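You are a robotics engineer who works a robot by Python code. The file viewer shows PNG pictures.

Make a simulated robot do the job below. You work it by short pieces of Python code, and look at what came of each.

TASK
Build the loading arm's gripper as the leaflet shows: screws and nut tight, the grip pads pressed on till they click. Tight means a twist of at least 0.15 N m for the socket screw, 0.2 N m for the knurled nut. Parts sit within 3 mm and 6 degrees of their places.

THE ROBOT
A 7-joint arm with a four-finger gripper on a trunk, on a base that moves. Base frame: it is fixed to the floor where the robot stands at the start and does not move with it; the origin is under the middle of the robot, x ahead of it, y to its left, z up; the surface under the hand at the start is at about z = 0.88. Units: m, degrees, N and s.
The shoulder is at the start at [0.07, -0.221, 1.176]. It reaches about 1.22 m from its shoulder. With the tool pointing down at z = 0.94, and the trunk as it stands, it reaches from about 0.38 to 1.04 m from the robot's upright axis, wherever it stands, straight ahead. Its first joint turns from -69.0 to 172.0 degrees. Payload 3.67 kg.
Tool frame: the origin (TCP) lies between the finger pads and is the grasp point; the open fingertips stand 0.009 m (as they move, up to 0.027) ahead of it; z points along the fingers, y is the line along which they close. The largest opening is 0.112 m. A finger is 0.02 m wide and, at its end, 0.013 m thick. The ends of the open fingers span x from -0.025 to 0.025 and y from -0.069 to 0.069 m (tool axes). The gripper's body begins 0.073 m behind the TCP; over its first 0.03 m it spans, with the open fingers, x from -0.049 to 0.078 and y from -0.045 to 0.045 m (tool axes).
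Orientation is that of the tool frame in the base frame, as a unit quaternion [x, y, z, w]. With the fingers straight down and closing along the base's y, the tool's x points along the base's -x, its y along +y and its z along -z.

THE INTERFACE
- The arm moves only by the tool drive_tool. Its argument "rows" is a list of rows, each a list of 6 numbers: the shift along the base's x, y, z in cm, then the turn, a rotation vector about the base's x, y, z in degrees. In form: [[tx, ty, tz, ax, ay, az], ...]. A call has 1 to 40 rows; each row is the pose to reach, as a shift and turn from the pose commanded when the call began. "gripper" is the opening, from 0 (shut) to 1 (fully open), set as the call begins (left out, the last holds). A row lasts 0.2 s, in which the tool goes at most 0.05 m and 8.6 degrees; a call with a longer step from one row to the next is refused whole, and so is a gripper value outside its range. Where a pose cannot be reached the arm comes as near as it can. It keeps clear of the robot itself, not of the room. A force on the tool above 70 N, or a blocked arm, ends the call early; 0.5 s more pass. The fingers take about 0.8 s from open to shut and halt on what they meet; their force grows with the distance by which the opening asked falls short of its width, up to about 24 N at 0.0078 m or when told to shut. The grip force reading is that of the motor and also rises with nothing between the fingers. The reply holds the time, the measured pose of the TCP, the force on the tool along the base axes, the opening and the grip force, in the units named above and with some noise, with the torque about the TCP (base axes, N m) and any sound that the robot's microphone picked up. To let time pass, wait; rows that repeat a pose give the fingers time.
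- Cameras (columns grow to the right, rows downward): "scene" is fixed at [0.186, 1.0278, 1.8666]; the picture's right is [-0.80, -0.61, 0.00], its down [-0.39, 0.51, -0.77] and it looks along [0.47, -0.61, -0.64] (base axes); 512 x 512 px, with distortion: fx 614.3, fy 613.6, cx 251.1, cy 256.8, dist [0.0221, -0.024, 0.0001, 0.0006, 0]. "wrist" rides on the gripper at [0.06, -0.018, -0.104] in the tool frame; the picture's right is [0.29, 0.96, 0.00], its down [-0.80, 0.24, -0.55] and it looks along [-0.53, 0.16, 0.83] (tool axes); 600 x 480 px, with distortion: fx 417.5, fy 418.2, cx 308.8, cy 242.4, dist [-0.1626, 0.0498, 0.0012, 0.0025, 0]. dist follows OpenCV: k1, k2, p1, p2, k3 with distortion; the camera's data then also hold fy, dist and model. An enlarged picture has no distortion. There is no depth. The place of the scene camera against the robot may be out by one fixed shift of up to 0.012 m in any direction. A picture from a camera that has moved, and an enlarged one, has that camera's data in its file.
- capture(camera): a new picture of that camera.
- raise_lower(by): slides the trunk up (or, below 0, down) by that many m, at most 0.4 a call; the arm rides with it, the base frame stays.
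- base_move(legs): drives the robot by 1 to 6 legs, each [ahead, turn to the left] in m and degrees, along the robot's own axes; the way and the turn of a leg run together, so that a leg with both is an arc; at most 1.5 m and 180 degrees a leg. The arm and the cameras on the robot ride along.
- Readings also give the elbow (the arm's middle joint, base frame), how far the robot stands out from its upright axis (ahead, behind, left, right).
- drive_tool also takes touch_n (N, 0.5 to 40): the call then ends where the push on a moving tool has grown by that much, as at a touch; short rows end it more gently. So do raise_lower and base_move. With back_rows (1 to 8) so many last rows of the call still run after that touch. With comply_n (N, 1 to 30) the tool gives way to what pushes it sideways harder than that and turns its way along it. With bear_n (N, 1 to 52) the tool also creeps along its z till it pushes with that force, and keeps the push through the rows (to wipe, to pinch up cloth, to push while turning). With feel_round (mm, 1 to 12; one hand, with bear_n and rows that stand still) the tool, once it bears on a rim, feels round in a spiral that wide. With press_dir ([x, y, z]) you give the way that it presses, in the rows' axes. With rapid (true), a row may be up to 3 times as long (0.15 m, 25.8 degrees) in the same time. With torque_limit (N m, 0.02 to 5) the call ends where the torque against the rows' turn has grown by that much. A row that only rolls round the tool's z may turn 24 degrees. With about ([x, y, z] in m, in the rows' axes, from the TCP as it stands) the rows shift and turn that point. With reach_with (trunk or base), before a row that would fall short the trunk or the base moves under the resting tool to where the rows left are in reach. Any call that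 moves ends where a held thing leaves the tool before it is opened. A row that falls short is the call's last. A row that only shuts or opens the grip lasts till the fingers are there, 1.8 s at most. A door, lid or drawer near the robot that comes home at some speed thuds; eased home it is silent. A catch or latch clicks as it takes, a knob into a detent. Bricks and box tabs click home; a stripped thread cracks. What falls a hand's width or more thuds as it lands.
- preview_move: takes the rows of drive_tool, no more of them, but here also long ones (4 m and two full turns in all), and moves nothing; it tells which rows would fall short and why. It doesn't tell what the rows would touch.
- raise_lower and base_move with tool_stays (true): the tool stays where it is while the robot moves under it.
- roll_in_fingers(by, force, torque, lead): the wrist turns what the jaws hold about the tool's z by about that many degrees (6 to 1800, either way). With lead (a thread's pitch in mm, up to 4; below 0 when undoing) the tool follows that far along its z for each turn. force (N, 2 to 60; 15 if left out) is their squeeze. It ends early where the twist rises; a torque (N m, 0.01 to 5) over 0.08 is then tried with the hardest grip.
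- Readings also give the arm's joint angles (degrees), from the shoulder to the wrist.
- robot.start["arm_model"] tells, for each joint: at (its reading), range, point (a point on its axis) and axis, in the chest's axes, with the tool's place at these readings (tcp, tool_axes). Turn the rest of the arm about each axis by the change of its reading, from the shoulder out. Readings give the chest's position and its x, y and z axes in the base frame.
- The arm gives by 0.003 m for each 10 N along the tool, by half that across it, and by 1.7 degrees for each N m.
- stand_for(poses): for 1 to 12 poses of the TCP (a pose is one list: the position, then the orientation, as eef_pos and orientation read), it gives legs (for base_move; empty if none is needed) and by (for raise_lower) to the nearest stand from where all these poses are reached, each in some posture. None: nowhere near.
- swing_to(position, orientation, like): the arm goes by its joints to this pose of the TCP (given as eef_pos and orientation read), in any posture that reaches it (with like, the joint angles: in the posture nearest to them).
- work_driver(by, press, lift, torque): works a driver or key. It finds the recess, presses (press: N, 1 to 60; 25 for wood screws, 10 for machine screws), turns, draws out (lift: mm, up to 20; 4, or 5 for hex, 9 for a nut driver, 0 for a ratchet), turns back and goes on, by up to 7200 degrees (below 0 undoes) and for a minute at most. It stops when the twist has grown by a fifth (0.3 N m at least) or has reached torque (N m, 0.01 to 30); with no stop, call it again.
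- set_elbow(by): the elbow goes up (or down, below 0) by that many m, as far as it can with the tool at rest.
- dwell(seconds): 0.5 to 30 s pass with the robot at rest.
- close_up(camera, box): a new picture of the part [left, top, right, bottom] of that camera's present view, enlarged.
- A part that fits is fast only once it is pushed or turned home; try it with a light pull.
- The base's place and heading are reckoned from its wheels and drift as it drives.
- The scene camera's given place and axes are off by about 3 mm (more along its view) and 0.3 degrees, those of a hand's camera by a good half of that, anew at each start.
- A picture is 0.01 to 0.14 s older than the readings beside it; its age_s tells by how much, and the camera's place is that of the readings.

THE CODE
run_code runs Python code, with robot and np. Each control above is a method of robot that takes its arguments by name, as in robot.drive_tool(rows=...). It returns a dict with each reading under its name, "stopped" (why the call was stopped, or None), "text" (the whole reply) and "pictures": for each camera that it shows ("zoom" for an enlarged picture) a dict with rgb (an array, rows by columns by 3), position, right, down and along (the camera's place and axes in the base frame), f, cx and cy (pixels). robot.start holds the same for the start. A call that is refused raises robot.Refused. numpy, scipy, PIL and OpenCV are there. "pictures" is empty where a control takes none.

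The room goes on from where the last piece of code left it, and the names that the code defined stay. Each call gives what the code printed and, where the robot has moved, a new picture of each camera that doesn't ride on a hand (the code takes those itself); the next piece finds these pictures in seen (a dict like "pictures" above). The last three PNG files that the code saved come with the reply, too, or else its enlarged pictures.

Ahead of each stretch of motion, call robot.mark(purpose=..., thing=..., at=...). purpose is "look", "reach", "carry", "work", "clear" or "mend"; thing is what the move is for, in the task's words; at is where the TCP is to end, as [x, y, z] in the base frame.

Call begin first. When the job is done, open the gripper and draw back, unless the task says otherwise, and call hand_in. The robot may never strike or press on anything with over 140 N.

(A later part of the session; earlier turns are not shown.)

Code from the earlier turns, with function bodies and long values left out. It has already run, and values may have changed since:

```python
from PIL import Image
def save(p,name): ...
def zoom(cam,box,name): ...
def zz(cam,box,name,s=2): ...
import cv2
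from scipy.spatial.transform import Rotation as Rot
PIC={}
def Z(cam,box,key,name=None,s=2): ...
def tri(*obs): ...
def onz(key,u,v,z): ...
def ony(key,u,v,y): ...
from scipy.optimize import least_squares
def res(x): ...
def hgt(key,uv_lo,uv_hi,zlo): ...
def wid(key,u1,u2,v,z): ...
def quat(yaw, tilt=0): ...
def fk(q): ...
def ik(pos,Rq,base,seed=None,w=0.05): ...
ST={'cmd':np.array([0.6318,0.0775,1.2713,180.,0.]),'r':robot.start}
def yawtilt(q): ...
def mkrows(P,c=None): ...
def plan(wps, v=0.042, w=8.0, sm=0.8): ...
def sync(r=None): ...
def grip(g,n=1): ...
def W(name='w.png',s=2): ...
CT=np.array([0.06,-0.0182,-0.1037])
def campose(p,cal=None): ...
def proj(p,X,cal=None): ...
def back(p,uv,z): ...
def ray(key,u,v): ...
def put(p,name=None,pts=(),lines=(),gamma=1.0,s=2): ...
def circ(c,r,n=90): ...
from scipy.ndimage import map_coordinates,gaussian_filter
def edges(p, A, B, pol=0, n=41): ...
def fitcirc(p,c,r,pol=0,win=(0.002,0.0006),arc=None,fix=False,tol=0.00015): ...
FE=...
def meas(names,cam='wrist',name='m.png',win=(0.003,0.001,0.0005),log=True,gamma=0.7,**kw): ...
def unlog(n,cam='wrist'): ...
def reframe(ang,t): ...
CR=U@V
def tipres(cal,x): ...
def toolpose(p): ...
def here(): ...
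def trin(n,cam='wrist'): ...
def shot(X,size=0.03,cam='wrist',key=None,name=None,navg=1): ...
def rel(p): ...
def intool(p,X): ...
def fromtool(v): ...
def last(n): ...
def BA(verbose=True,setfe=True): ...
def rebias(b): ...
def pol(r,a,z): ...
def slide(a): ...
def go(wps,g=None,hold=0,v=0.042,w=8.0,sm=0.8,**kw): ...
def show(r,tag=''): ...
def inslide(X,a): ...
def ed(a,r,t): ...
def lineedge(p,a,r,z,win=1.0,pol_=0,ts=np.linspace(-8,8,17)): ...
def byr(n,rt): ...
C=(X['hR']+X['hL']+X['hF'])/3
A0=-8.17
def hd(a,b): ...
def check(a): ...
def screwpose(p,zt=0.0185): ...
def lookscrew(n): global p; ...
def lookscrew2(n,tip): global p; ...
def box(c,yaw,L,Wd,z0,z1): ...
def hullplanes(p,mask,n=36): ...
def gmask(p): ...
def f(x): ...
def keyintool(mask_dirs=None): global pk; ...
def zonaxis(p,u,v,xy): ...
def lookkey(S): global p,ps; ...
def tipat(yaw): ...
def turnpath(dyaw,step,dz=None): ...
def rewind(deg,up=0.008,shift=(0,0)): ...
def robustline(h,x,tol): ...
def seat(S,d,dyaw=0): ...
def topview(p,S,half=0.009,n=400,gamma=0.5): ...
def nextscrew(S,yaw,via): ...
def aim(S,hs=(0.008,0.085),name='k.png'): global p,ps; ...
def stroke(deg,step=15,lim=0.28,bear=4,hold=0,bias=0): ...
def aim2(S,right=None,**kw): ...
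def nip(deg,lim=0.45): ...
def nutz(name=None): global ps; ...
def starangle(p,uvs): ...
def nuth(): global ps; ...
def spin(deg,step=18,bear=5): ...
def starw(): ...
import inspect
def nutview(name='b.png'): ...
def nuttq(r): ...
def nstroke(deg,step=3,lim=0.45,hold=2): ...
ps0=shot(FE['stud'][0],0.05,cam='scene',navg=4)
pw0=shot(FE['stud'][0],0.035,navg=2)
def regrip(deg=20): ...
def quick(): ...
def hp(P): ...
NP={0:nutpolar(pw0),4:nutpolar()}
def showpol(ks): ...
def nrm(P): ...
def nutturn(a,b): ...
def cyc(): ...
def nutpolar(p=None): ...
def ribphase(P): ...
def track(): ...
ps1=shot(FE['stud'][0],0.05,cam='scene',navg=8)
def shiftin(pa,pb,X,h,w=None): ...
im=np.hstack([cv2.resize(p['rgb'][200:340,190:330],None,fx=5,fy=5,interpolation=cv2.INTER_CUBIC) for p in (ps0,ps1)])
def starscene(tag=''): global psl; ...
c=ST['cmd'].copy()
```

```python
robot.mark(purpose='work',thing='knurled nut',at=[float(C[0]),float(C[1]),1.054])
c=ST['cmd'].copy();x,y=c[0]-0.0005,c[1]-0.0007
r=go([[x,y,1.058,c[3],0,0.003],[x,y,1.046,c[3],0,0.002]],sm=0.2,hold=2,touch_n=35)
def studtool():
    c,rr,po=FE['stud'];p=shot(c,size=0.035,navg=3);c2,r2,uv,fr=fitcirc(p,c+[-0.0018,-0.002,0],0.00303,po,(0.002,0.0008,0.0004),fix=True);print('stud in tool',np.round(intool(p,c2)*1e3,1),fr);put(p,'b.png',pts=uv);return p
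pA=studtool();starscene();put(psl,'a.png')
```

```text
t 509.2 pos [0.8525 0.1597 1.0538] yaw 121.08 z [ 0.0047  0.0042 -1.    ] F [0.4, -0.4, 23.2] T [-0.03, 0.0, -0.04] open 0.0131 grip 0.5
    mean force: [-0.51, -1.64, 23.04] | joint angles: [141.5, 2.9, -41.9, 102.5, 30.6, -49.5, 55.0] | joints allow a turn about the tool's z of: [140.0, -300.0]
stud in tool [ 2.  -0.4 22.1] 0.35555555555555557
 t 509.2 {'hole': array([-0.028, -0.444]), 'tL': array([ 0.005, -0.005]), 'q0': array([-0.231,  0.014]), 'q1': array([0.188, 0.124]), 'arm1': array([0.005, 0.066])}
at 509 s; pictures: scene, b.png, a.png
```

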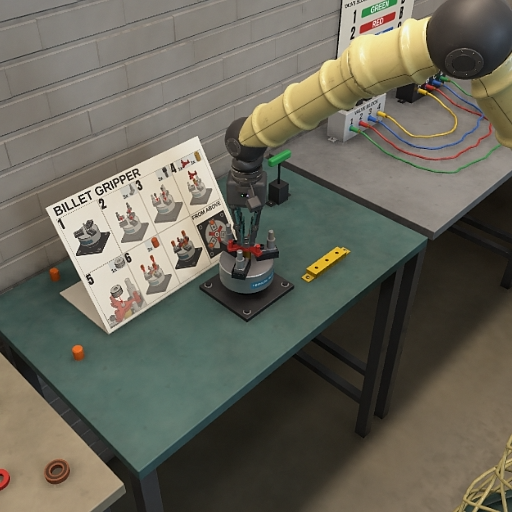

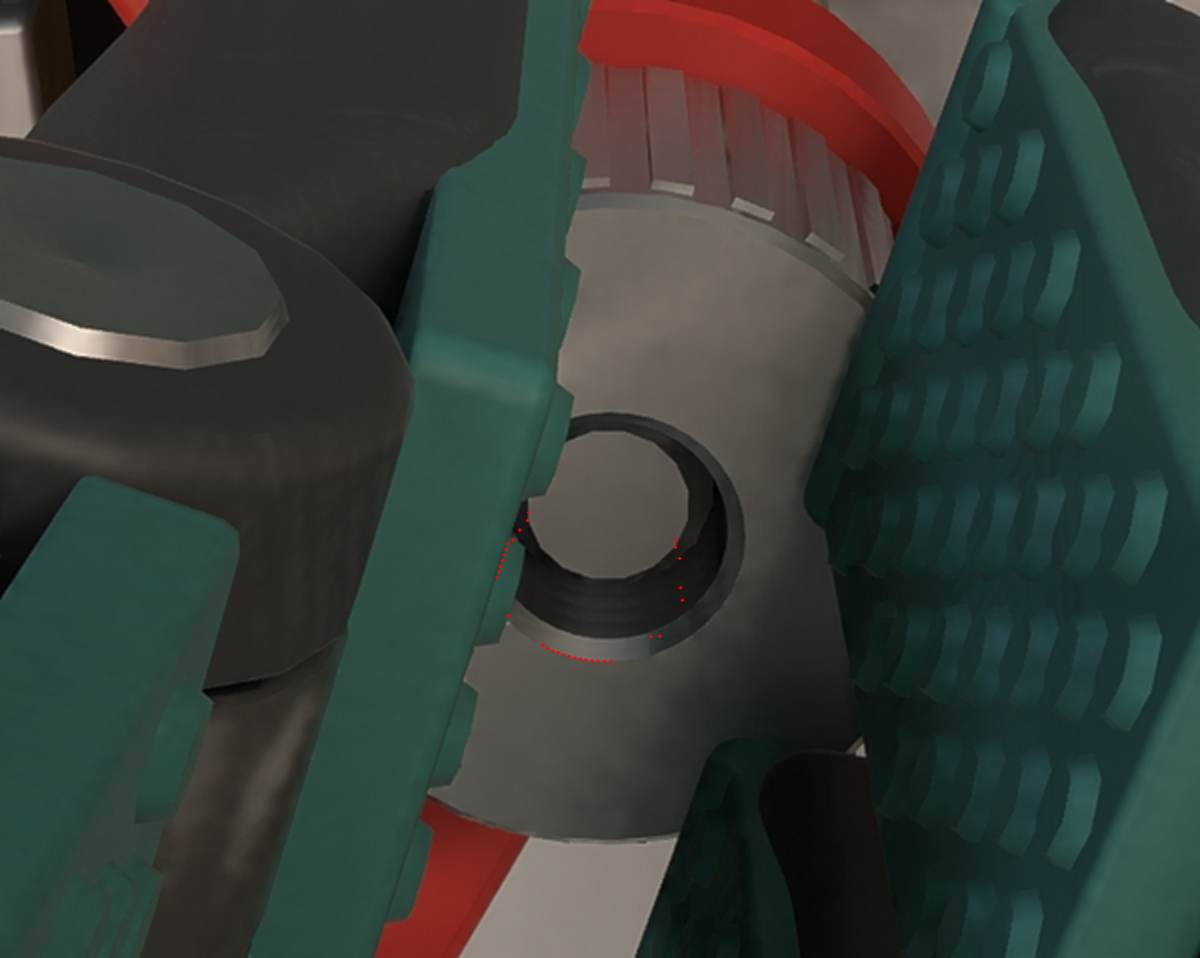

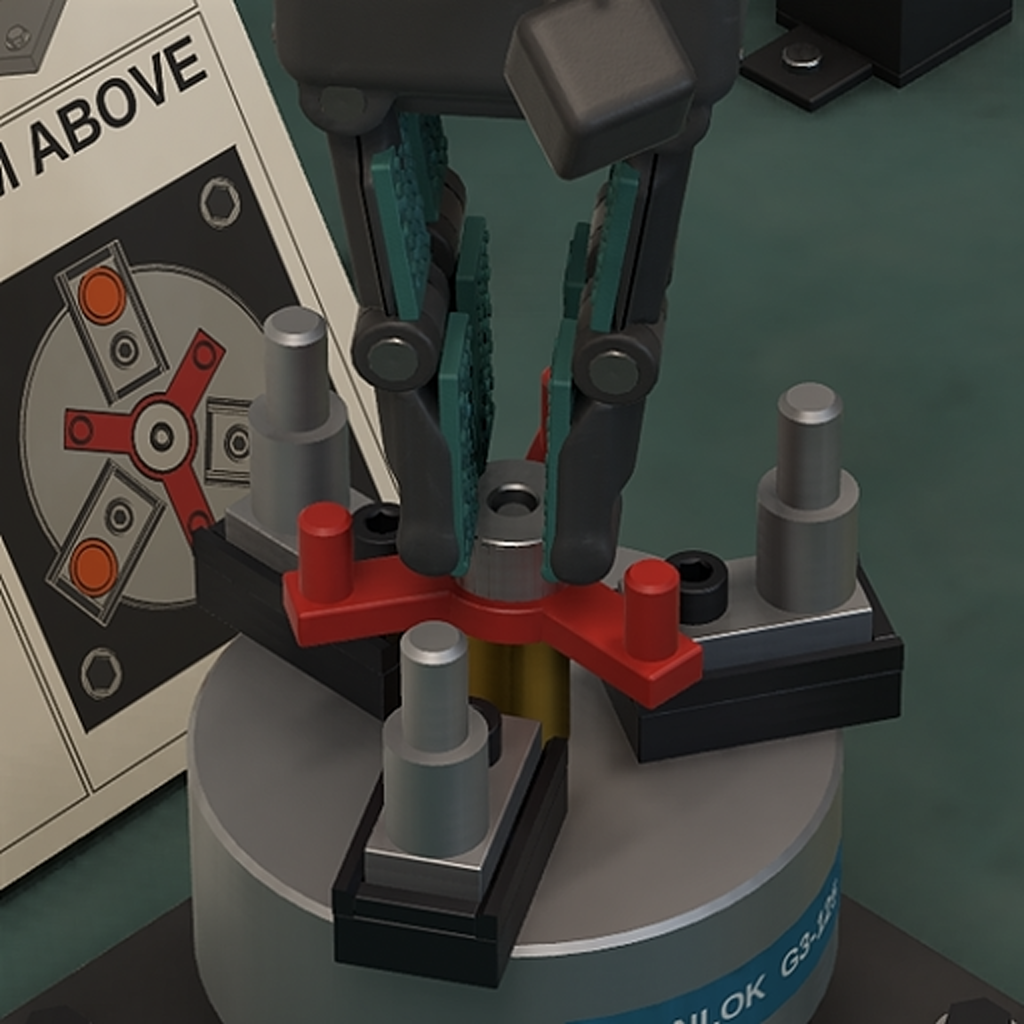

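```python
def studtool():
    z=ST['cmd'][2];y=ST['cmd'][3];ST['cmd'][2]=1.0558;ST['cmd'][3]=yawtilt(ST['r']['orientation'])[0]
    try:
        c,rr,po=FE['stud'];p=shot(c,size=0.035,navg=3);c2,r2,uv,fr=fitcirc(p,c+[-0.0018,-0.002,0],0.00303,po,(0.002,0.0008,0.0004),fix=True);print('stud in tool',np.round(intool(p,c2)*1e3,1),fr);put(p,'b.png',pts=uv)
        P=nutpolar(p);m=int((ST['cmd'][3]-7)*4);v=P[258:282,m-77:m+77].mean(0);v=v-np.polyval(np.polyfit(np.arange(154),v,1),np.arange(154));a=np.radians(np.arange(m-77,m+77)*0.25)
        print('ribs since first grip (mod 12.857) %.2f'%((ribphase(NP[0])-np.degrees(np.angle((v*np.hanning(154)*np.exp(28j*a)).sum()))/28)%12.857))
    finally: ST['cmd'][2]=z;ST['cmd'][3]=y
    return p
studtool()
c=ST['cmd'].copy();r=go([[c[0],c[1],1.0388,c[3],0,0.0025]],sm=0.2,hold=1)
if np.hypot(*r['force'][:2])<8:
    r=nstroke(5,step=1,lim=0.6,hold=0)
studtool();starscene();put(psl,'a.png')
```

```text
stud in tool [ 0.7  0.8 31.9] 0.9333333333333333
ribs since first grip (mod 12.857) 3.00
 t 510.3 pos [0.8524 0.1597 1.0537] yaw 120.92 z [ 0.0064  0.0032 -1.    ] F [-1.1, -2.3, 38.3] T [-0.01, 0.01, 0.01] open 0.0131 grip 0.4
    joint angles: [141.4, 3.1, -41.8, 102.4, 30.7, -49.3, 54.9] | joints allow a turn about the tool's z of: [140.0, -300.0]
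nstroke t 511.7 pos [0.852  0.1598 1.0537] yaw 116.91 z [ 0.0121  0.0043 -0.9999] F [-0.2, -1.4, 37.9] T [0.06, 0.05, 0.24] open 0.0134 grip 0.2
    joint angles: [141.0, 2.3, -42.5, 102.7, 32.0, -49.3, 57.9] | joints allow a turn about the tool's z of: [140.0, -300.0]
twist about the stud 0.240 F [-0.2 -1.4 37.9]
stud in tool [ 0.4  0.8 31.9] 0.9222222222222223
ribs since first grip (mod 12.857) 3.79
 t 511.7 {'hole': array([-0.12 , -0.282]), 'tL': array([ 0.019, -0.028]), 'q0': array([-0.317, -0.088]), 'q1': array([0.054, 0.197]), 'arm1': array([-0.093,  0.114])}
at 512 s; pictures: scene, b.png, a.png
```

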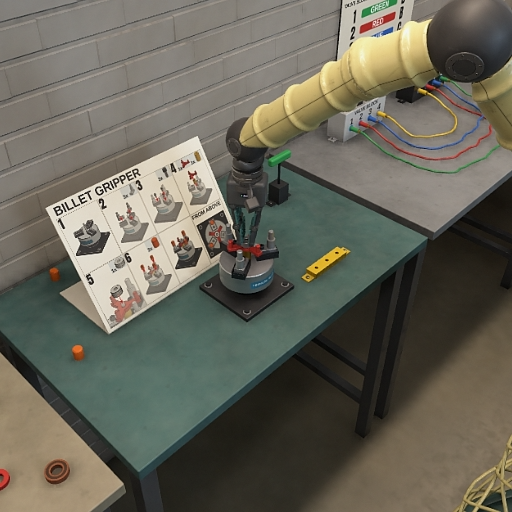

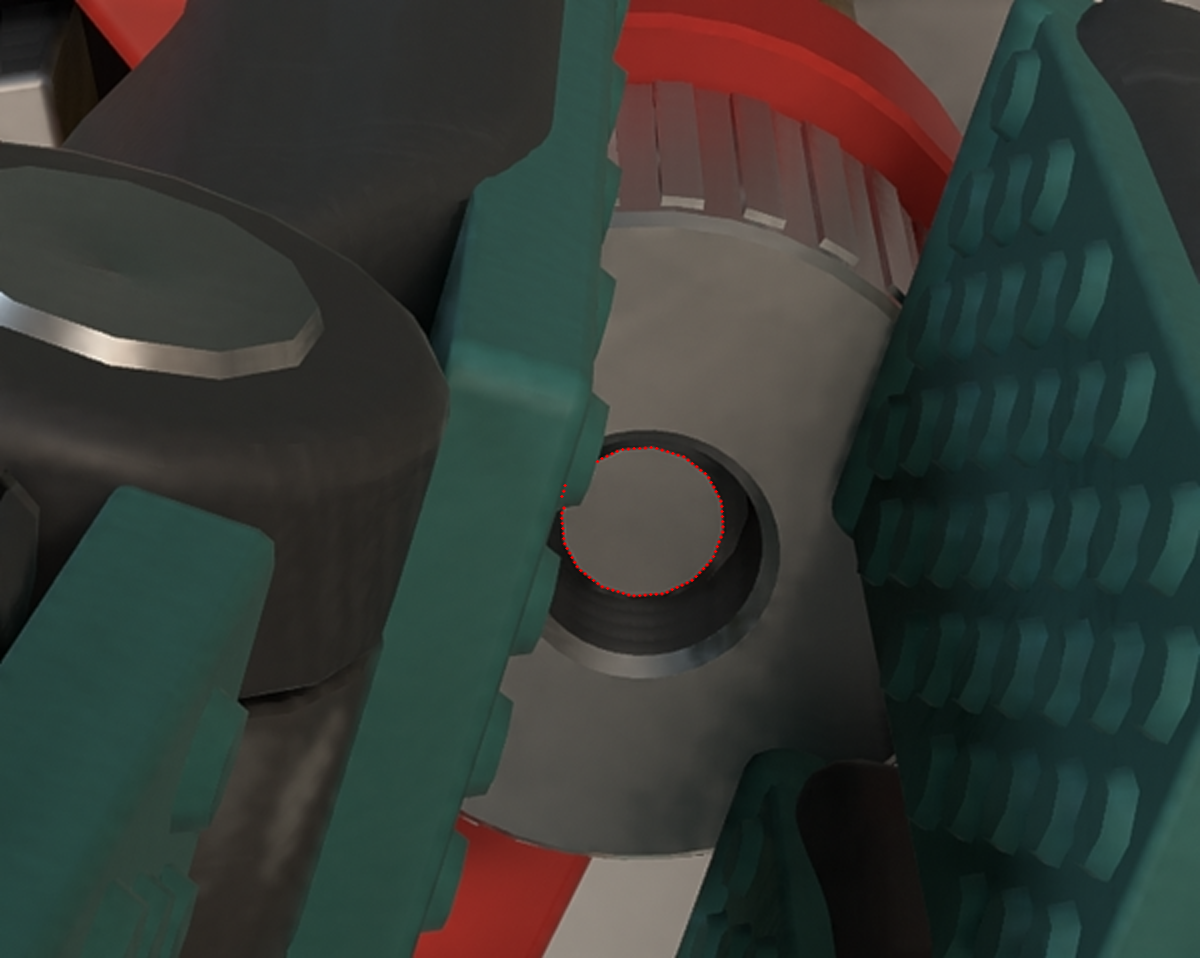

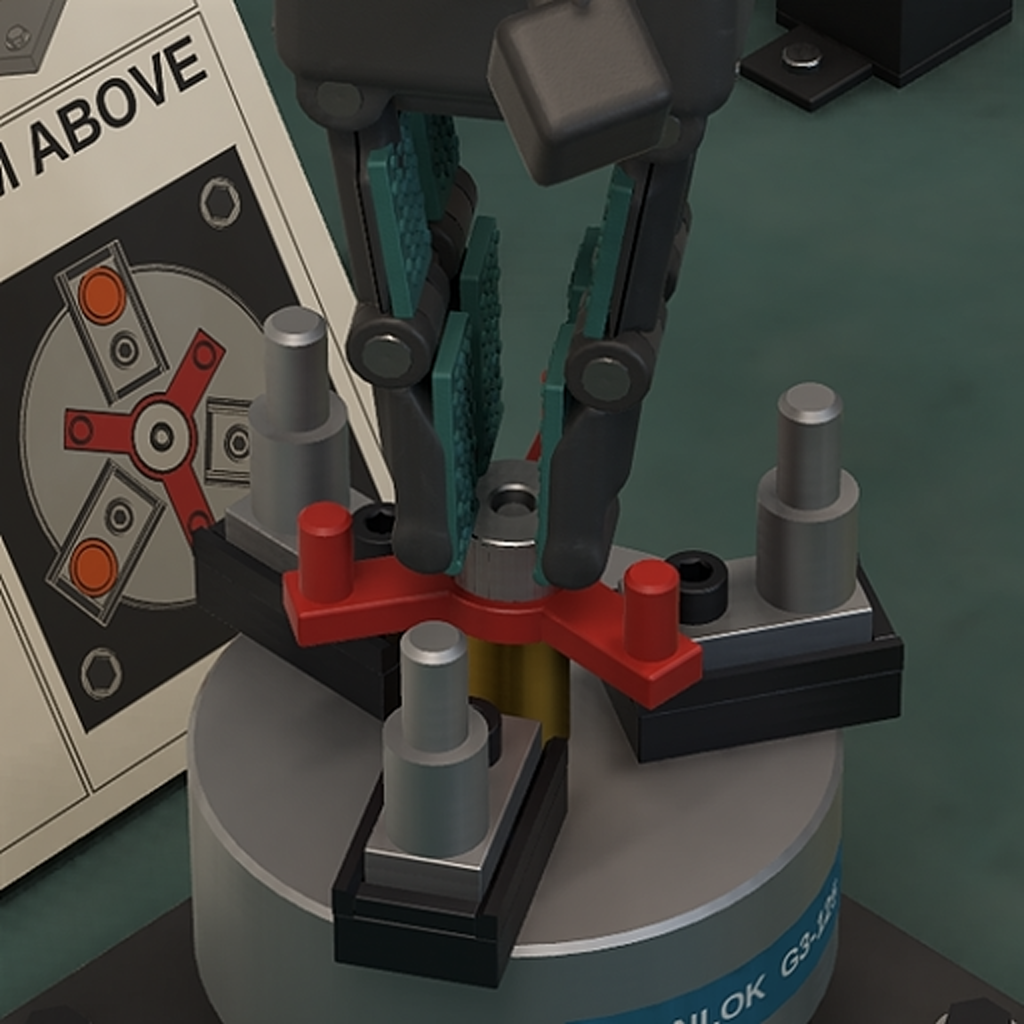

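```python
c=ST['cmd'].copy();r=go([[c[0],c[1],1.0322,c[3],0,0.0025]],sm=0.2)
if np.hypot(*r['force'][:2])<8 and not r['stopped']:
    r=nstroke(7,step=1.2,lim=0.6,hold=0)
studtool();starscene();put(psl,'a.png')
```

```text
t 512.8 pos [0.8515 0.1606 1.0547] yaw 116.66 z [ 0.0148  0.005  -0.9999] F [0.7, -2.0, 50.9] T [0.16, 0.03, 0.13] open 0.0134 grip 1.1
    joint angles: [141.0, 2.4, -42.4, 102.7, 32.2, -49.1, 58.0] | joints allow a turn about the tool's z of: [140.0, -300.0]
nstroke t 514.5 pos [0.8506 0.161  1.0542] yaw 109.95 z [ 0.0118  0.0064 -0.9999] F [-1.3, -0.7, 50.2] T [0.18, -0.05, 0.34] open 0.0134 grip 0.8
    joint angles: [139.7, 1.2, -43.9, 102.6, 34.8, -50.4, 62.8] | joints allow a turn about the tool's z of: [130.0, -310.0]
twist about the stud 0.340 F [-1.3 -0.7 50.2]
stud in tool [-0.1  0.9 31.9] 0.9111111111111111
ribs since first grip (mod 12.857) 3.63
 t 514.5 {'hole': array([ 0.107, -0.064]), 'tL': array([ 0.005, -0.047]), 'q0': array([-0.379, -0.368]), 'q1': array([-0.271,  0.498]), 'arm1': array([-0.511,  0.376])}
at 514 s; pictures: scene, b.png, a.png
```

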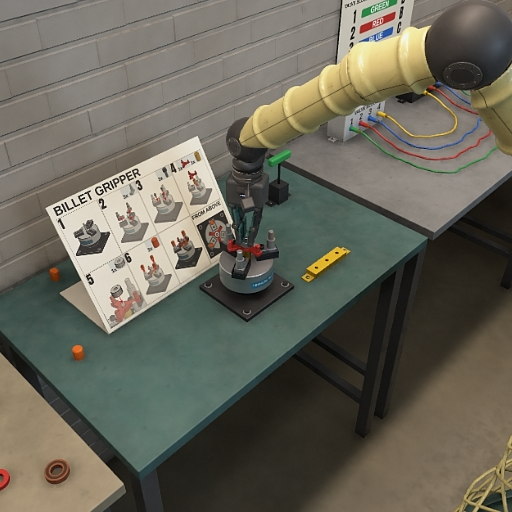

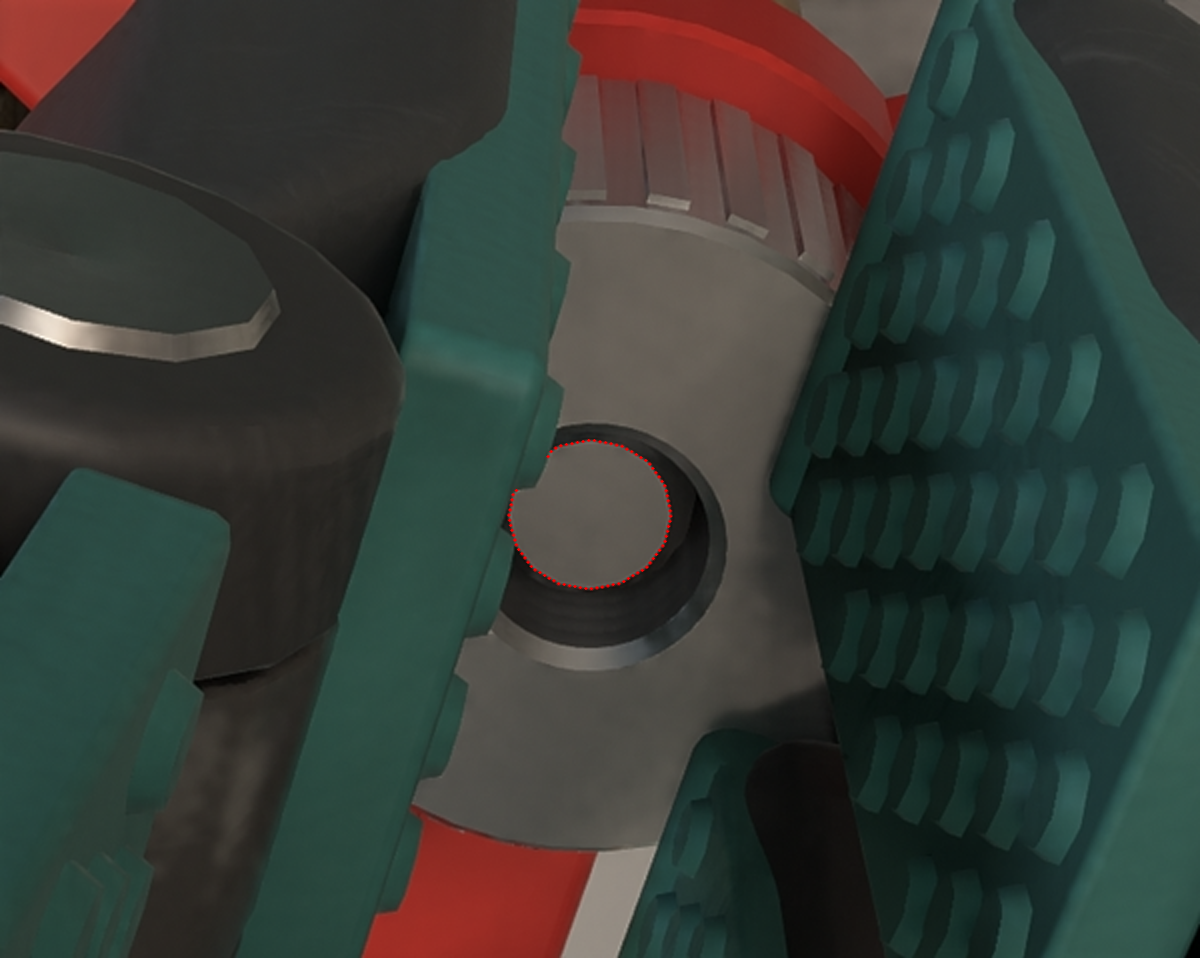

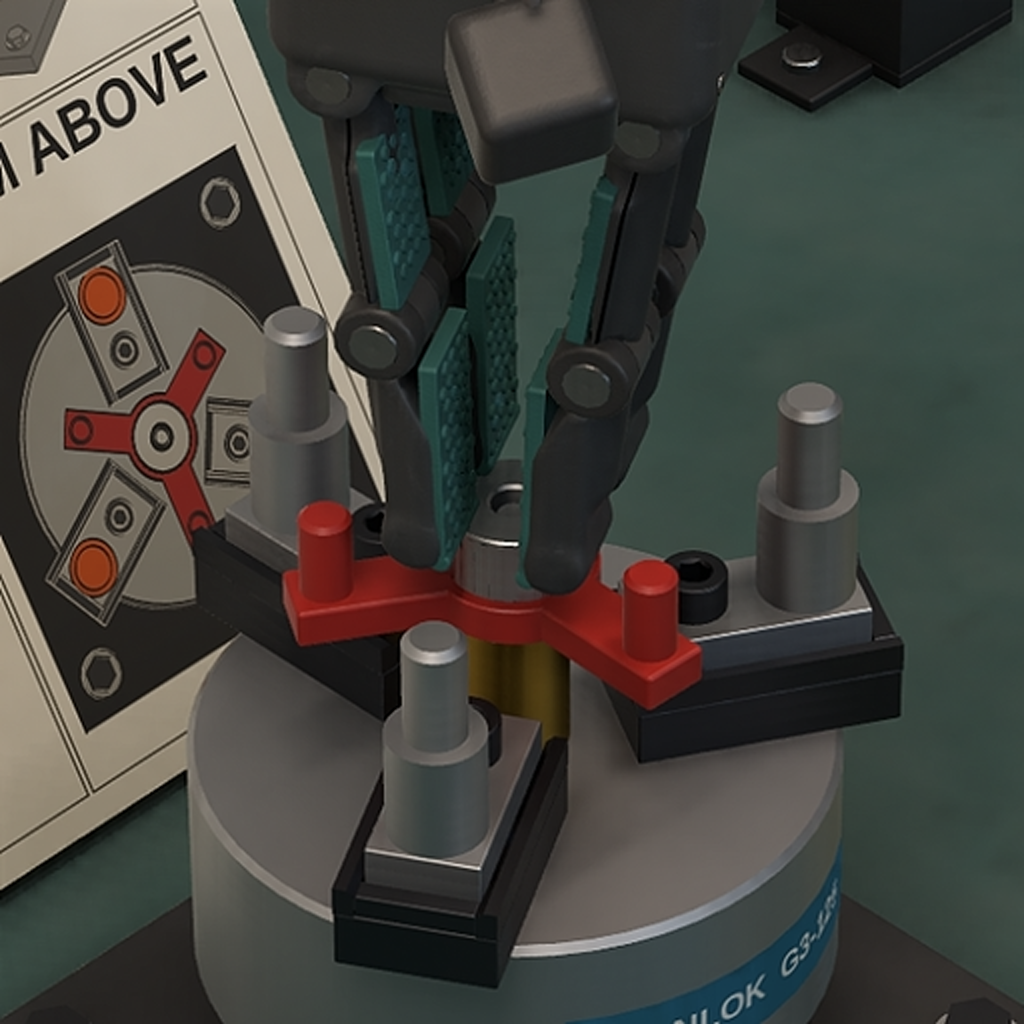

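```python
print(onz('s_key',116,875,0.905),onz('s_pads',539,881,0.905),onz('s_pads',294,85,0.905))
FE['p1']=[onz('s_pads',539,881,0.905),0.009,0];FE['p2']=[onz('s_pads',294,85,0.905),0.009,0]
am=robot.start['arm_model'];print(am)
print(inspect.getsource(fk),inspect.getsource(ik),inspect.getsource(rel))
def padlines(c,h=0.0258,r=0.0112): return [circ(np.r_[c[:2],0.8792],r),circ(np.r_[c[:2],0.8792+h],0.009),circ(np.r_[c[:2],0.8792+h-0.002],r)]
ims=[]
for n in ['p1','p2','p3']:
    p=shot(FE[n][0],0.05,cam='scene',navg=3) if n!='p3' else PIC['s_key']
    PIC['S'+n]=p;u=proj(p,FE[n][0]-[0,0,0.012])[0].round().astype(int);im=put(p,None,lines=padlines(FE[n][0]),s=4);u=np.clip(u,55,512-56);ims.append(im[(u[1]-55)*4:(u[1]+55)*4,(u[0]-55)*4:(u[0]+55)*4])
Image.fromarray(np.hstack(ims)).save('c.png')
```

```text
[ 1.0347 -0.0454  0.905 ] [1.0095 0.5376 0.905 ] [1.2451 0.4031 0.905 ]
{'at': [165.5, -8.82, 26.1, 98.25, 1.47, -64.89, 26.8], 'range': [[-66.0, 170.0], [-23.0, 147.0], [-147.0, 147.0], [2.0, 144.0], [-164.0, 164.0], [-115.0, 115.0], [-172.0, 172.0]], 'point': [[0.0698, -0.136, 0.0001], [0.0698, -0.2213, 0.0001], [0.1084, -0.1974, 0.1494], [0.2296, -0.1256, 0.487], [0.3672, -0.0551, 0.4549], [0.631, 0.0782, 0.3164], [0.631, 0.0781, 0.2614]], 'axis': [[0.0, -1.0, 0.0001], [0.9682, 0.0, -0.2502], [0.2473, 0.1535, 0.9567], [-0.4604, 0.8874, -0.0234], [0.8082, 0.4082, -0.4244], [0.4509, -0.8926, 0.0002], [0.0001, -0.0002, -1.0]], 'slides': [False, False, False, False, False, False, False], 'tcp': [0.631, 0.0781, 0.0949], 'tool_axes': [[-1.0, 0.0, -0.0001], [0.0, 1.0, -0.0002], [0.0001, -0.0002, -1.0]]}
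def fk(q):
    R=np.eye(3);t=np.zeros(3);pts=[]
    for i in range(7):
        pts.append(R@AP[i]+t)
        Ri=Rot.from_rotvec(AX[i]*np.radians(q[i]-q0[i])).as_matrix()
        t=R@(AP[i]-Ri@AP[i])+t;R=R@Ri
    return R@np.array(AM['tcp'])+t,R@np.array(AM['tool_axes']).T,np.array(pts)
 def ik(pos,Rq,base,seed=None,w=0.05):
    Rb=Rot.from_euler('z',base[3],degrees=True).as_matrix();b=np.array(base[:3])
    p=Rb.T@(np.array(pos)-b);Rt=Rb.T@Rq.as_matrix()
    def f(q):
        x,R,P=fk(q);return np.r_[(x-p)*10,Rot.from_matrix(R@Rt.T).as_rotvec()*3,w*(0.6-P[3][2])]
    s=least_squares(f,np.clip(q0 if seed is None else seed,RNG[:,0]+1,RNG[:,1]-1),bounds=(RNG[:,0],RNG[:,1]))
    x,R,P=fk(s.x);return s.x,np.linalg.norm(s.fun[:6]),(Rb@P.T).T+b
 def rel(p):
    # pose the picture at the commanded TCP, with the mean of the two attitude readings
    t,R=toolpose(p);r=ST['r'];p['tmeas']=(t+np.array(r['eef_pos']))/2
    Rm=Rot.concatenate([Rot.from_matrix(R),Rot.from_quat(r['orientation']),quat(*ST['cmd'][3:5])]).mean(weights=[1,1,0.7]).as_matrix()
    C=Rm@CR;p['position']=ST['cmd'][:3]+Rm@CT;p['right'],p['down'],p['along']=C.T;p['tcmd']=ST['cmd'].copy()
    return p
at 514 s; pictures: c.png
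```

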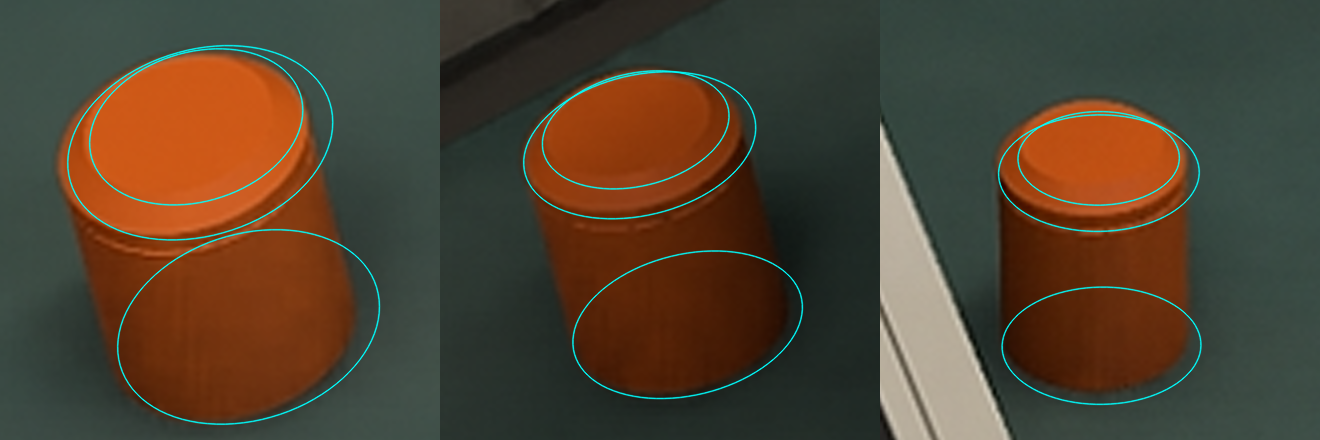

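```python
FE['p3'][0]=np.array([1.0347,-0.0454,0.905]);FE['p1'][0]+=[0.0014,0.0006,0];FE['p2'][0]+=[0.001,0,0]
for n in ['p1','p2','p3']: FE[n][1]=0.0085
c=ST['cmd'].copy();robot.mark(purpose='clear',thing='knurled nut',at=[float(c[0]),float(c[1]),1.07])
go([[c[0],c[1],1.056,c[3]+0.5,0,0.008],[c[0],c[1],1.070,c[3]+0.5,0,0.012]],sm=0.3)
P=FE['p3'][0];robot.mark(purpose='reach',thing='grip pad',at=[float(P[0]),float(P[1]),0.911])
go([[c[0]+0.003,c[1]-0.008,1.088,113,0,0.025],[0.935,-0.025,1.075,150,0],[P[0]-0.008,P[1]-0.002,0.985,170,0],[P[0]-0.001,P[1]-0.001,0.948,172,0,0.02]],g=0.038,hold=1)
here();meas(['p3'],name='b.png',win=(0.004,0.001,0.0004));pw=W('w.png');pw['cam']='wrist';starscene()
```

```text
t 516.0 pos [0.8503 0.1584 1.0671] yaw 109.79 z [ 0.0012  0.0016 -1.    ] F [-0.1, 0.8, 0.1] T [-0.01, -0.01, 0.01] open 0.0133 grip 0.0
    joint angles: [140.8, 0.5, -44.7, 102.5, 33.9, -52.2, 63.5] | joints allow a turn about the tool's z of: [130.0, -310.0]
 t 520.0 pos [ 1.0331 -0.0453  0.9458] yaw 172.20 z [-0.002   0.0001 -1.    ] F [1.2, -0.1, 0.4] T [-0.02, -0.02, -0.01] open 0.0379 grip 0.1
    joint angles: [138.7, 35.9, -39.1, 79.7, 5.8, -48.2, 6.3] | joints allow a turn about the tool's z of: [200.0, -220.0]
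  here [1034.92  -43.84  947.05] yaw 172.11 z [-0.001   0.0017 -1.    ] minus cmd [ 1.22  2.56 -0.95] age 0.029
p3 [1034.82  -46.59  905.  ] d [ 0.12 -1.19] r 10.60 in 0.14
 t 520.0 {'hole': array([-0.303,  0.084]), 'tL': array([0.096, 0.088]), 'q0': array([ 0.198, -0.715]), 'q1': array([-0.688,  0.342]), 'arm1': array([-0.627,  0.419])}
at 520 s; pictures: scene, b.png, w.png
```

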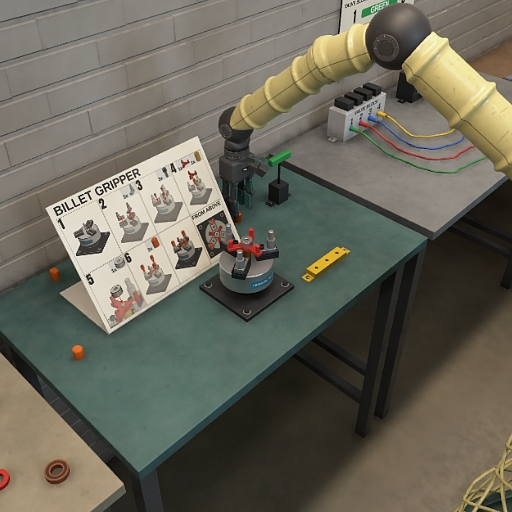

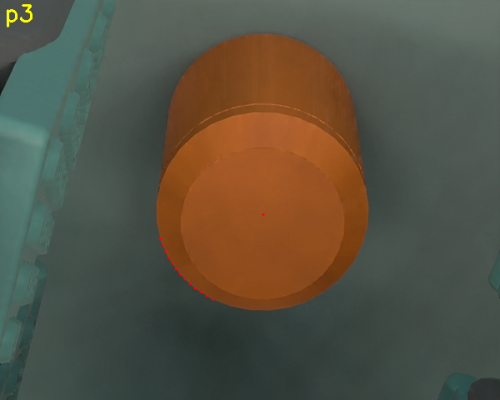

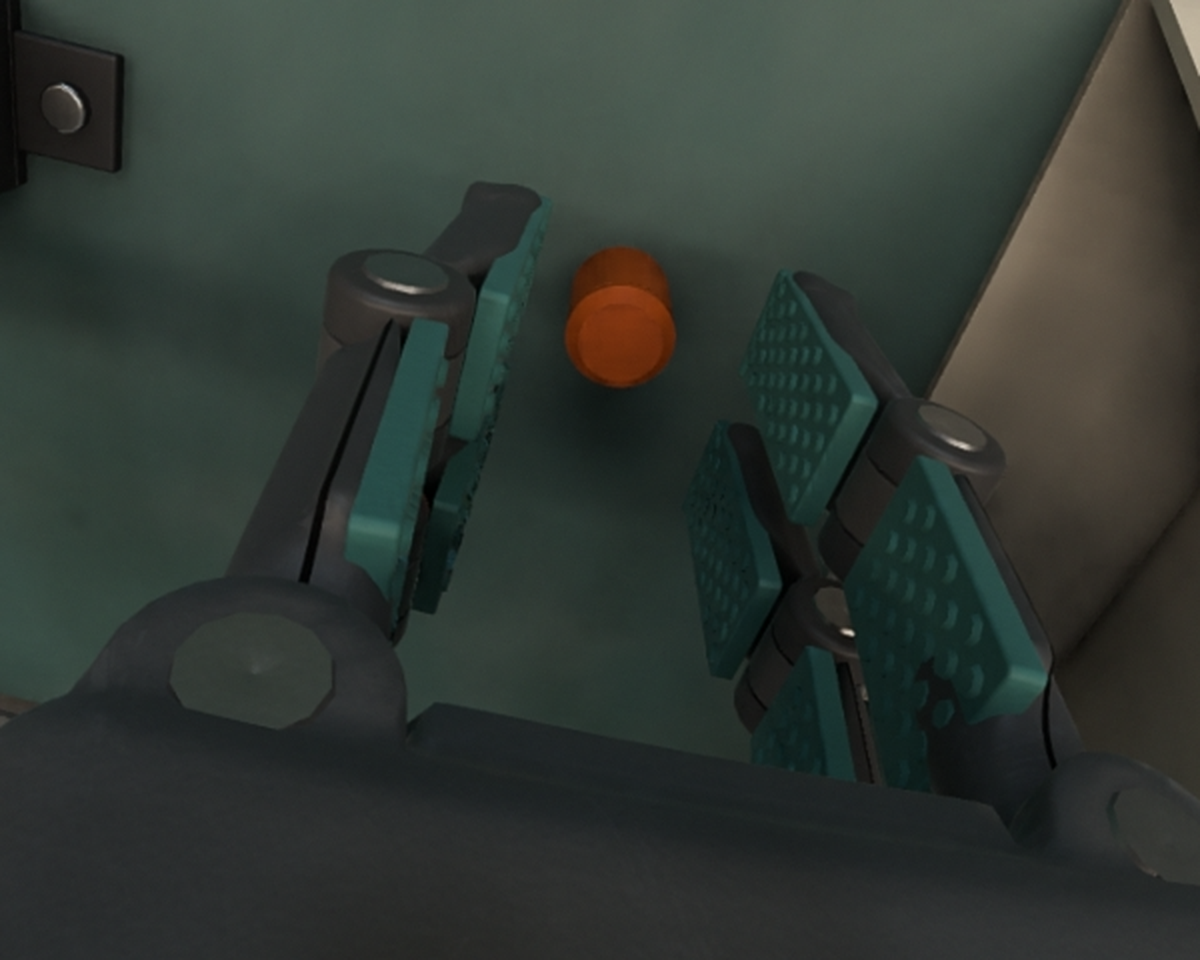

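```python
from scipy.spatial import ConvexHull
def padfit(c,cam='wrist',name='b.png',free='xy',dims=(0.0105,0.026),p=None,navg=3):
    # c: centre of the pad's top
    c=np.array(c,float)
    if p is None: p=shot(c-[0,0,0.012],0.045,cam=cam,navg=navg)
    im=gaussian_filter(p['rgb'].astype(float),(0.7,0.7,0));o=(im[...,0]-im[...,2])/(im.sum(-1)+10)*((im[...,1]-im[...,2])>0.06*im[...,0])
    O=cv2.resize(o,None,fx=3,fy=3,interpolation=cv2.INTER_CUBIC);m=(O>0.2).astype(np.uint8);n,lab=cv2.connectedComponents(m);u=(proj(p,c-[0,0,0.006])[0]*3).round().astype(int)
    k=np.bincount(lab[max(u[1]-40,0):u[1]+40,max(u[0]-40,0):u[0]+40].ravel(),minlength=2)[1:].argmax()+1
    cn=max(cv2.findContours((lab==k).astype(np.uint8),cv2.RETR_EXTERNAL,cv2.CHAIN_APPROX_NONE)[0],key=len)[:,0];pts=(cn[::max(1,len(cn)//240)]+0.5)/3-0.5
    names=['x','y','z','r','h'];idx=[names.index(f) for f in free];x0=np.r_[c,dims]*1e3
    def rings(v):
        x=x0.copy();x[idx]=v;x=x/1e3;return [circ(x[:3],x[3]-0.0025),circ(x[:3]-[0,0,0.0025],x[3]),circ(x[:3]-[0,0,x[4]],x[3]-0.0002)],x
    def f(v):
        E=ConvexHull(proj(p,np.vstack(rings(v)[0]))).equations;return (pts@E[:,:2].T+E[:,2]).max(1)
    s=least_squares(f,x0[idx],loss='soft_l1',f_scale=3,diff_step=1e-5);s=least_squares(f,s.x,loss='cauchy',f_scale=0.7,diff_step=1e-5);L,x=rings(s.x)
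    print('pad top',np.round(x[:3]*1e3,2),'r,h',np.round(x[3:]*1e3,2),'inl %.2f'%(np.abs(s.fun)<1.5).mean(),('in tool '+str(np.round(intool(p,x[:3])*1e3,2))) if p['cam']=='wrist' else '')
    put(p,name,pts=pts,lines=L,gamma=0.7,s=1 if cam=='wrist' else 2);return x[:3],p
padfit(FE['p3'][0],free='xyrh');X,p=padfit(FE['p3'][0],free='xyz')
```

```text
pad top [1035.9   -46.49  905.  ] r,h [10.77 27.47] inl 1.00 in tool [-2.24  0.19 43.  ]
pad top [1033.72  -46.83  909.85] r,h [10.5 26. ] inl 0.97 in tool [-0.12 -0.45 38.15]
at 520 s; pictures: b.png
```

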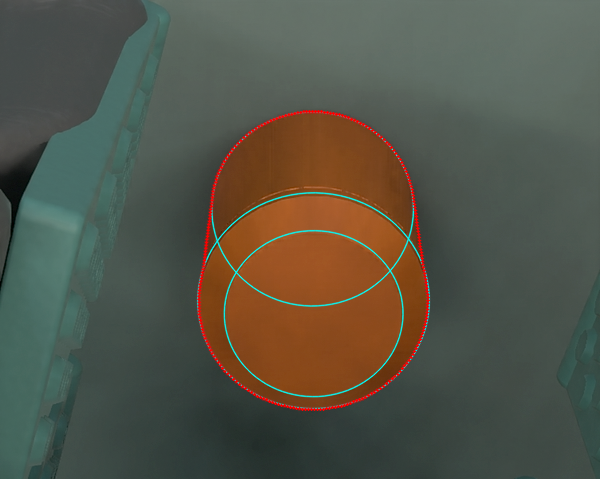

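```python
c=ST['cmd'].copy()
go([[c[0]+0.0008,c[1]-0.0003,0.935,172,0,0.015],[c[0]+0.0008,c[1]-0.0003,0.9118,172,0,0.010]],g=0.031,sm=0.5)
r=grip(0.0,1)
X,p=padfit(FE['p3'][0]+[0,-0.001,0.003],free='xyz',dims=(0.0106,0.0266));W('w.png');put(shot(FE['p3'][0],0.05,cam='scene',navg=2),'a.png',gamma=0.7);
```

```text
t 522.1 pos [ 1.0362 -0.0471  0.9093] yaw 172.20 z [-0.004   0.0003 -1.    ] F [-0.2, 0.0, 0.2] T [-0.02, -0.01, 0.05] open 0.0313 grip 0.0
    joint angles: [136.0, 37.5, -37.4, 79.2, 6.0, -46.0, 6.1] | joints allow a turn about the tool's z of: [200.0, -220.0]
grip t 522.6 pos [ 1.0339 -0.0447  0.9088] yaw 171.98 z [-0.006   0.0004 -1.    ] F [-0.1, 0.6, 0.6] T [-0.02, 0.02, -0.03] open 0.017 grip 24.2
    mean force: [-0.32, 0.15, 0.32] | joint angles: [136.0, 37.5, -37.4, 79.3, 6.0, -46.0, 6.1] | joints allow a turn about the tool's z of: [200.0, -220.0]
pad top [1034.    -46.79  909.66] r,h [10.6 26.6] inl 0.56 in tool [ 0.48 -0.16  2.14]
at 523 s; pictures: scene, b.png, w.png, a.png
```

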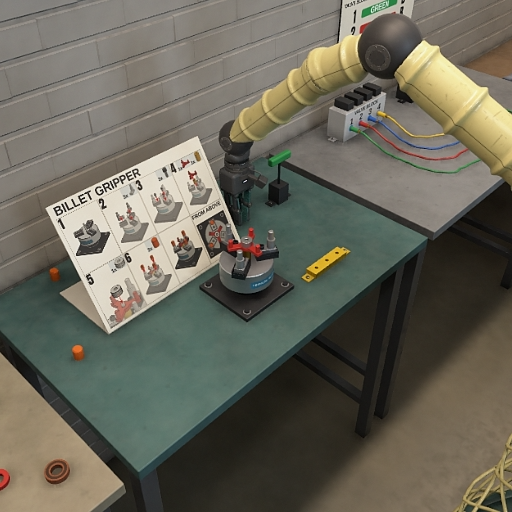

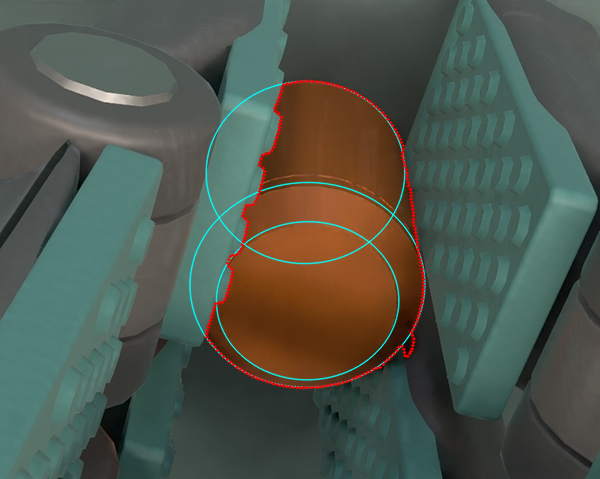

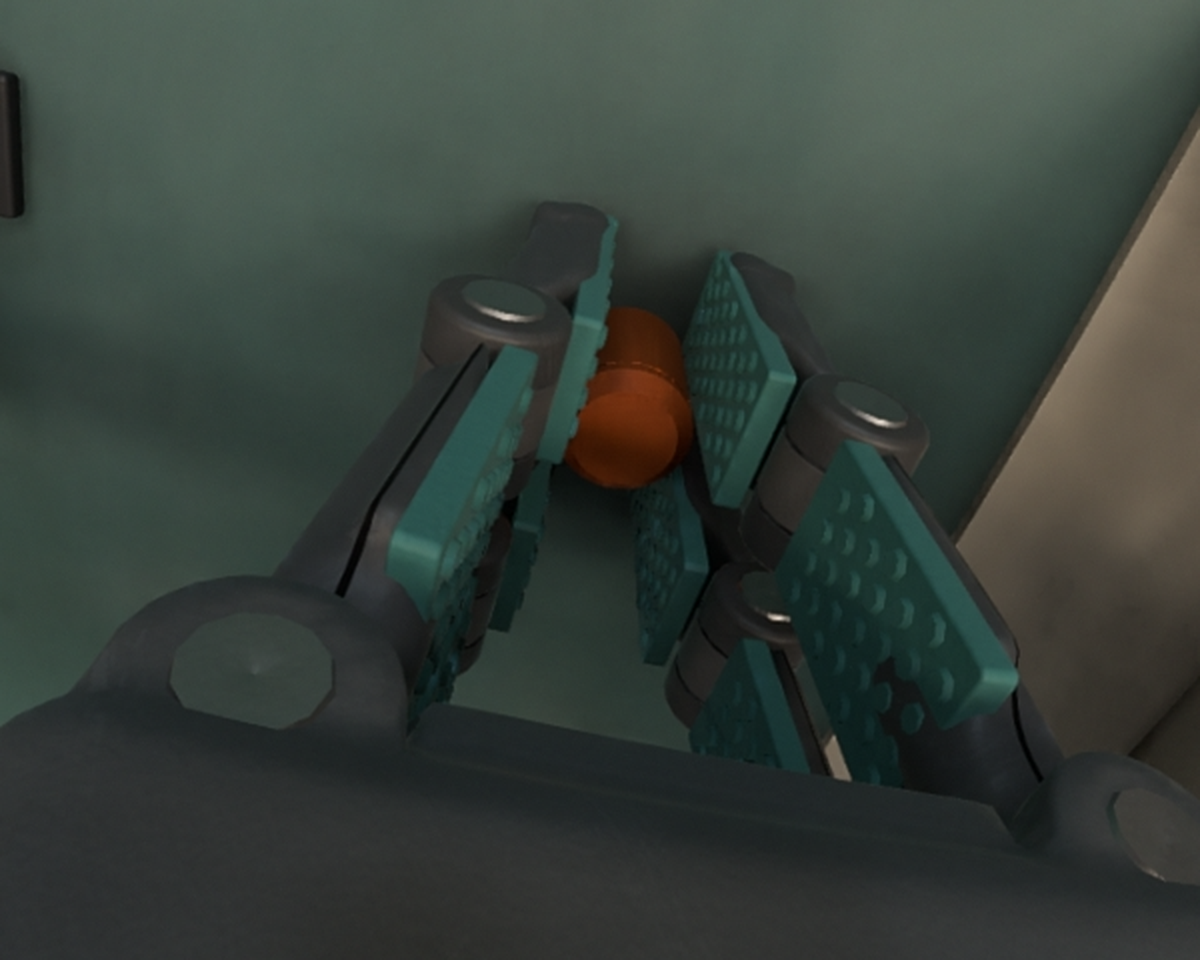

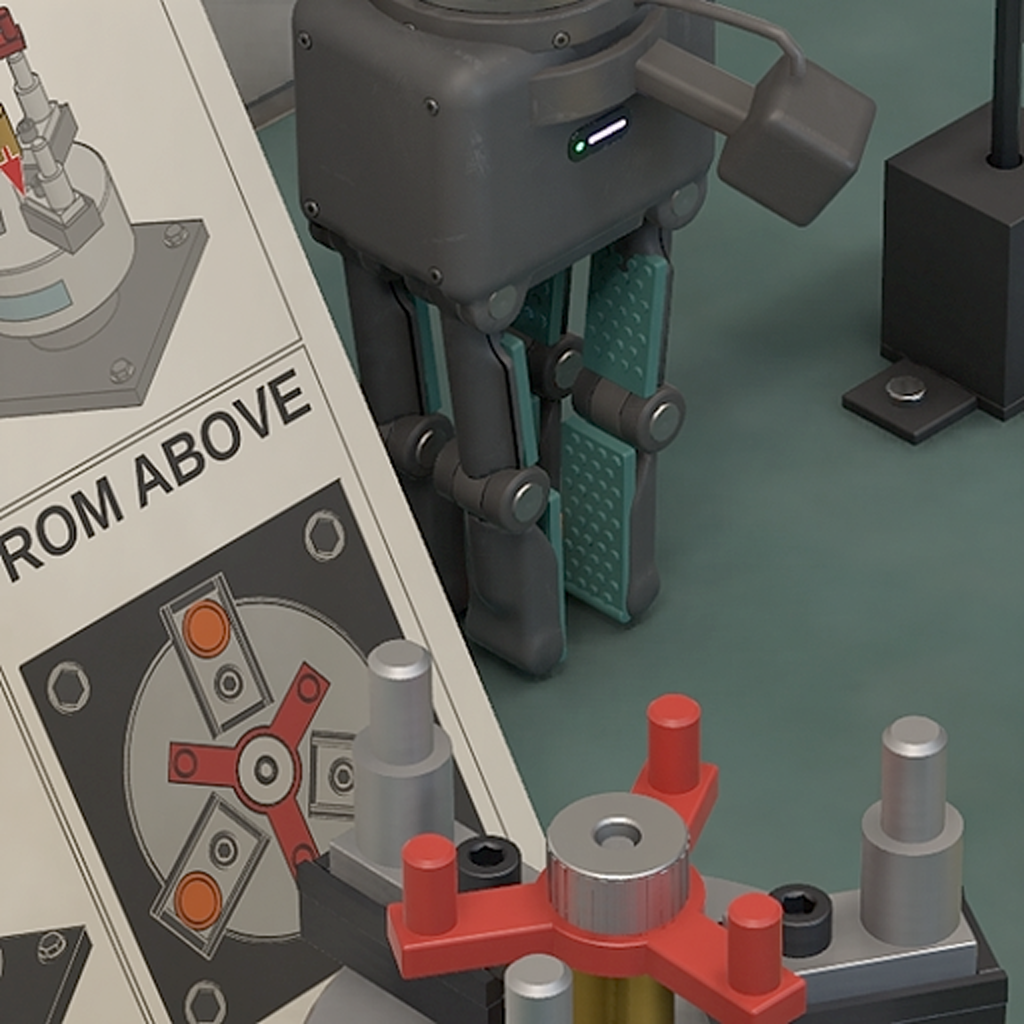

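```python
T=FE['tF'][0];c=ST['cmd'].copy();robot.mark(purpose='carry',thing='grip pad',at=[float(T[0]),float(T[1]),1.047])
go([[c[0]-0.002,c[1],0.945,172,0,0.025],[c[0]-0.03,c[1],1.01,172,0],[0.94,0.0,1.085,172,0],[0.914,0.12,1.097,172,0],[T[0]-0.001,T[1]-0.001,1.094,172,0,0.025],[T[0]-0.001,T[1]-0.001,1.079,172,0,0.010]],hold=1)
def locate(names,name='b.png',guess=(0,0,0)):
    # shift of the assembly as seen from the commanded pose, from several round features
    obs=[];ims=[]
    for n in names:
        c,r,po=FE[n];c=c+guess;p=shot(c,size=4.5*r,navg=2);c2,r2,uv,fr=fitcirc(p,c,r,po,(0.003,0.001,0.0004),fix=True);u=proj(p,c2)[0]
        print(n,'d',np.round((c2-FE[n][0])[:2]*1e3,2),'in %.2f'%fr)
        if fr>0.6: obs.append((n,p,u))
        im=put(p,None,pts=list(uv)+[u],gamma=0.7,s=1);cv2.putText(im,n,(5,25),0,0.9,(255,255,0),2);ims.append(cv2.resize(im,(400,320),interpolation=cv2.INTER_AREA))
    while len(ims)%3: ims.append(ims[0]*0)
    Image.fromarray(np.vstack([np.hstack(ims[i:i+3]) for i in range(0,len(ims),3)])).save(name)
    Rm=Rot.concatenate([Rot.from_matrix(toolpose(p)[1]) for _,p,_ in obs]).mean().as_matrix()
    for _,p,_ in obs: Cc=Rm@CR;p['position']=ST['cmd'][:3]+Rm@CT;p['right'],p['down'],p['along']=Cc.T
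    c0=np.r_[C[:2],0]
    tf=lambda x,X: c0+Rot.from_euler('z',x[3],degrees=True).apply(X-c0)+x[:3]/1e3
    s=least_squares(lambda x:np.r_[np.concatenate([proj(p,tf(x,FE[n][0]))[0]-u for n,p,u in obs])/2,(x[2]-1.5)/3,x[3]/1.0],np.zeros(4))
    print('shift',np.round(s.x,2),'res px',np.round(s.fun[:-2]*2,1));ST['tf']=lambda X:tf(s.x,np.array(X));ST['p']=obs[0][1];ST['Rm']=Rm;return s.x
here();locate(['stud','q0','q2','sF','tL','tR']);print('pin in tool',intool(ST['p'],ST['tf'](T))*1e3);W('w.png');starscene();put(psl,'a.png');
```

```text
t 525.7 pos [0.9106 0.1524 1.0784] yaw 171.98 z [-0.006   0.0004 -1.    ] F [0.4, -0.1, -1.1] T [0.01, 0.01, 0.02] open 0.017 grip 23.5
    joint angles: [146.2, 14.3, -34.6, 93.5, 11.1, -51.7, 17.9] | joints allow a turn about the tool's z of: [190.0, -240.0]
  here [ 910.    153.9  1078.32] yaw 172.12 z [-0.0032  0.0019 -1.    ] minus cmd [ 2.17  1.35 -0.68] age 0.045
stud d [-2.4  -0.49] in 0.82
q0 d [-1.78 -1.11] in 0.99
q2 d [-2.34 -1.38] in 1.00
sF d [-2.05 -0.54] in 1.00
tL d [ 1.23 -0.23] in 0.21
tR d [0.16 0.74] in 0.30
shift [-2.29 -0.9   1.25 -0.43] res px [-4.5  1.9  6.4 -0.3  4.2 -0.6 -6.8 -1.3]
pin in tool [ 1.1566 -0.5248 38.7792]
 t 525.7 {'hole': array([-0.093,  0.081]), 'tL': array([0.196, 0.029]), 'q0': array([ 0.074, -0.645]), 'q1': array([-0.604,  0.375]), 'arm1': array([-0.642,  0.434])}
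at 526 s; pictures: scene, b.png, w.png, a.png
```

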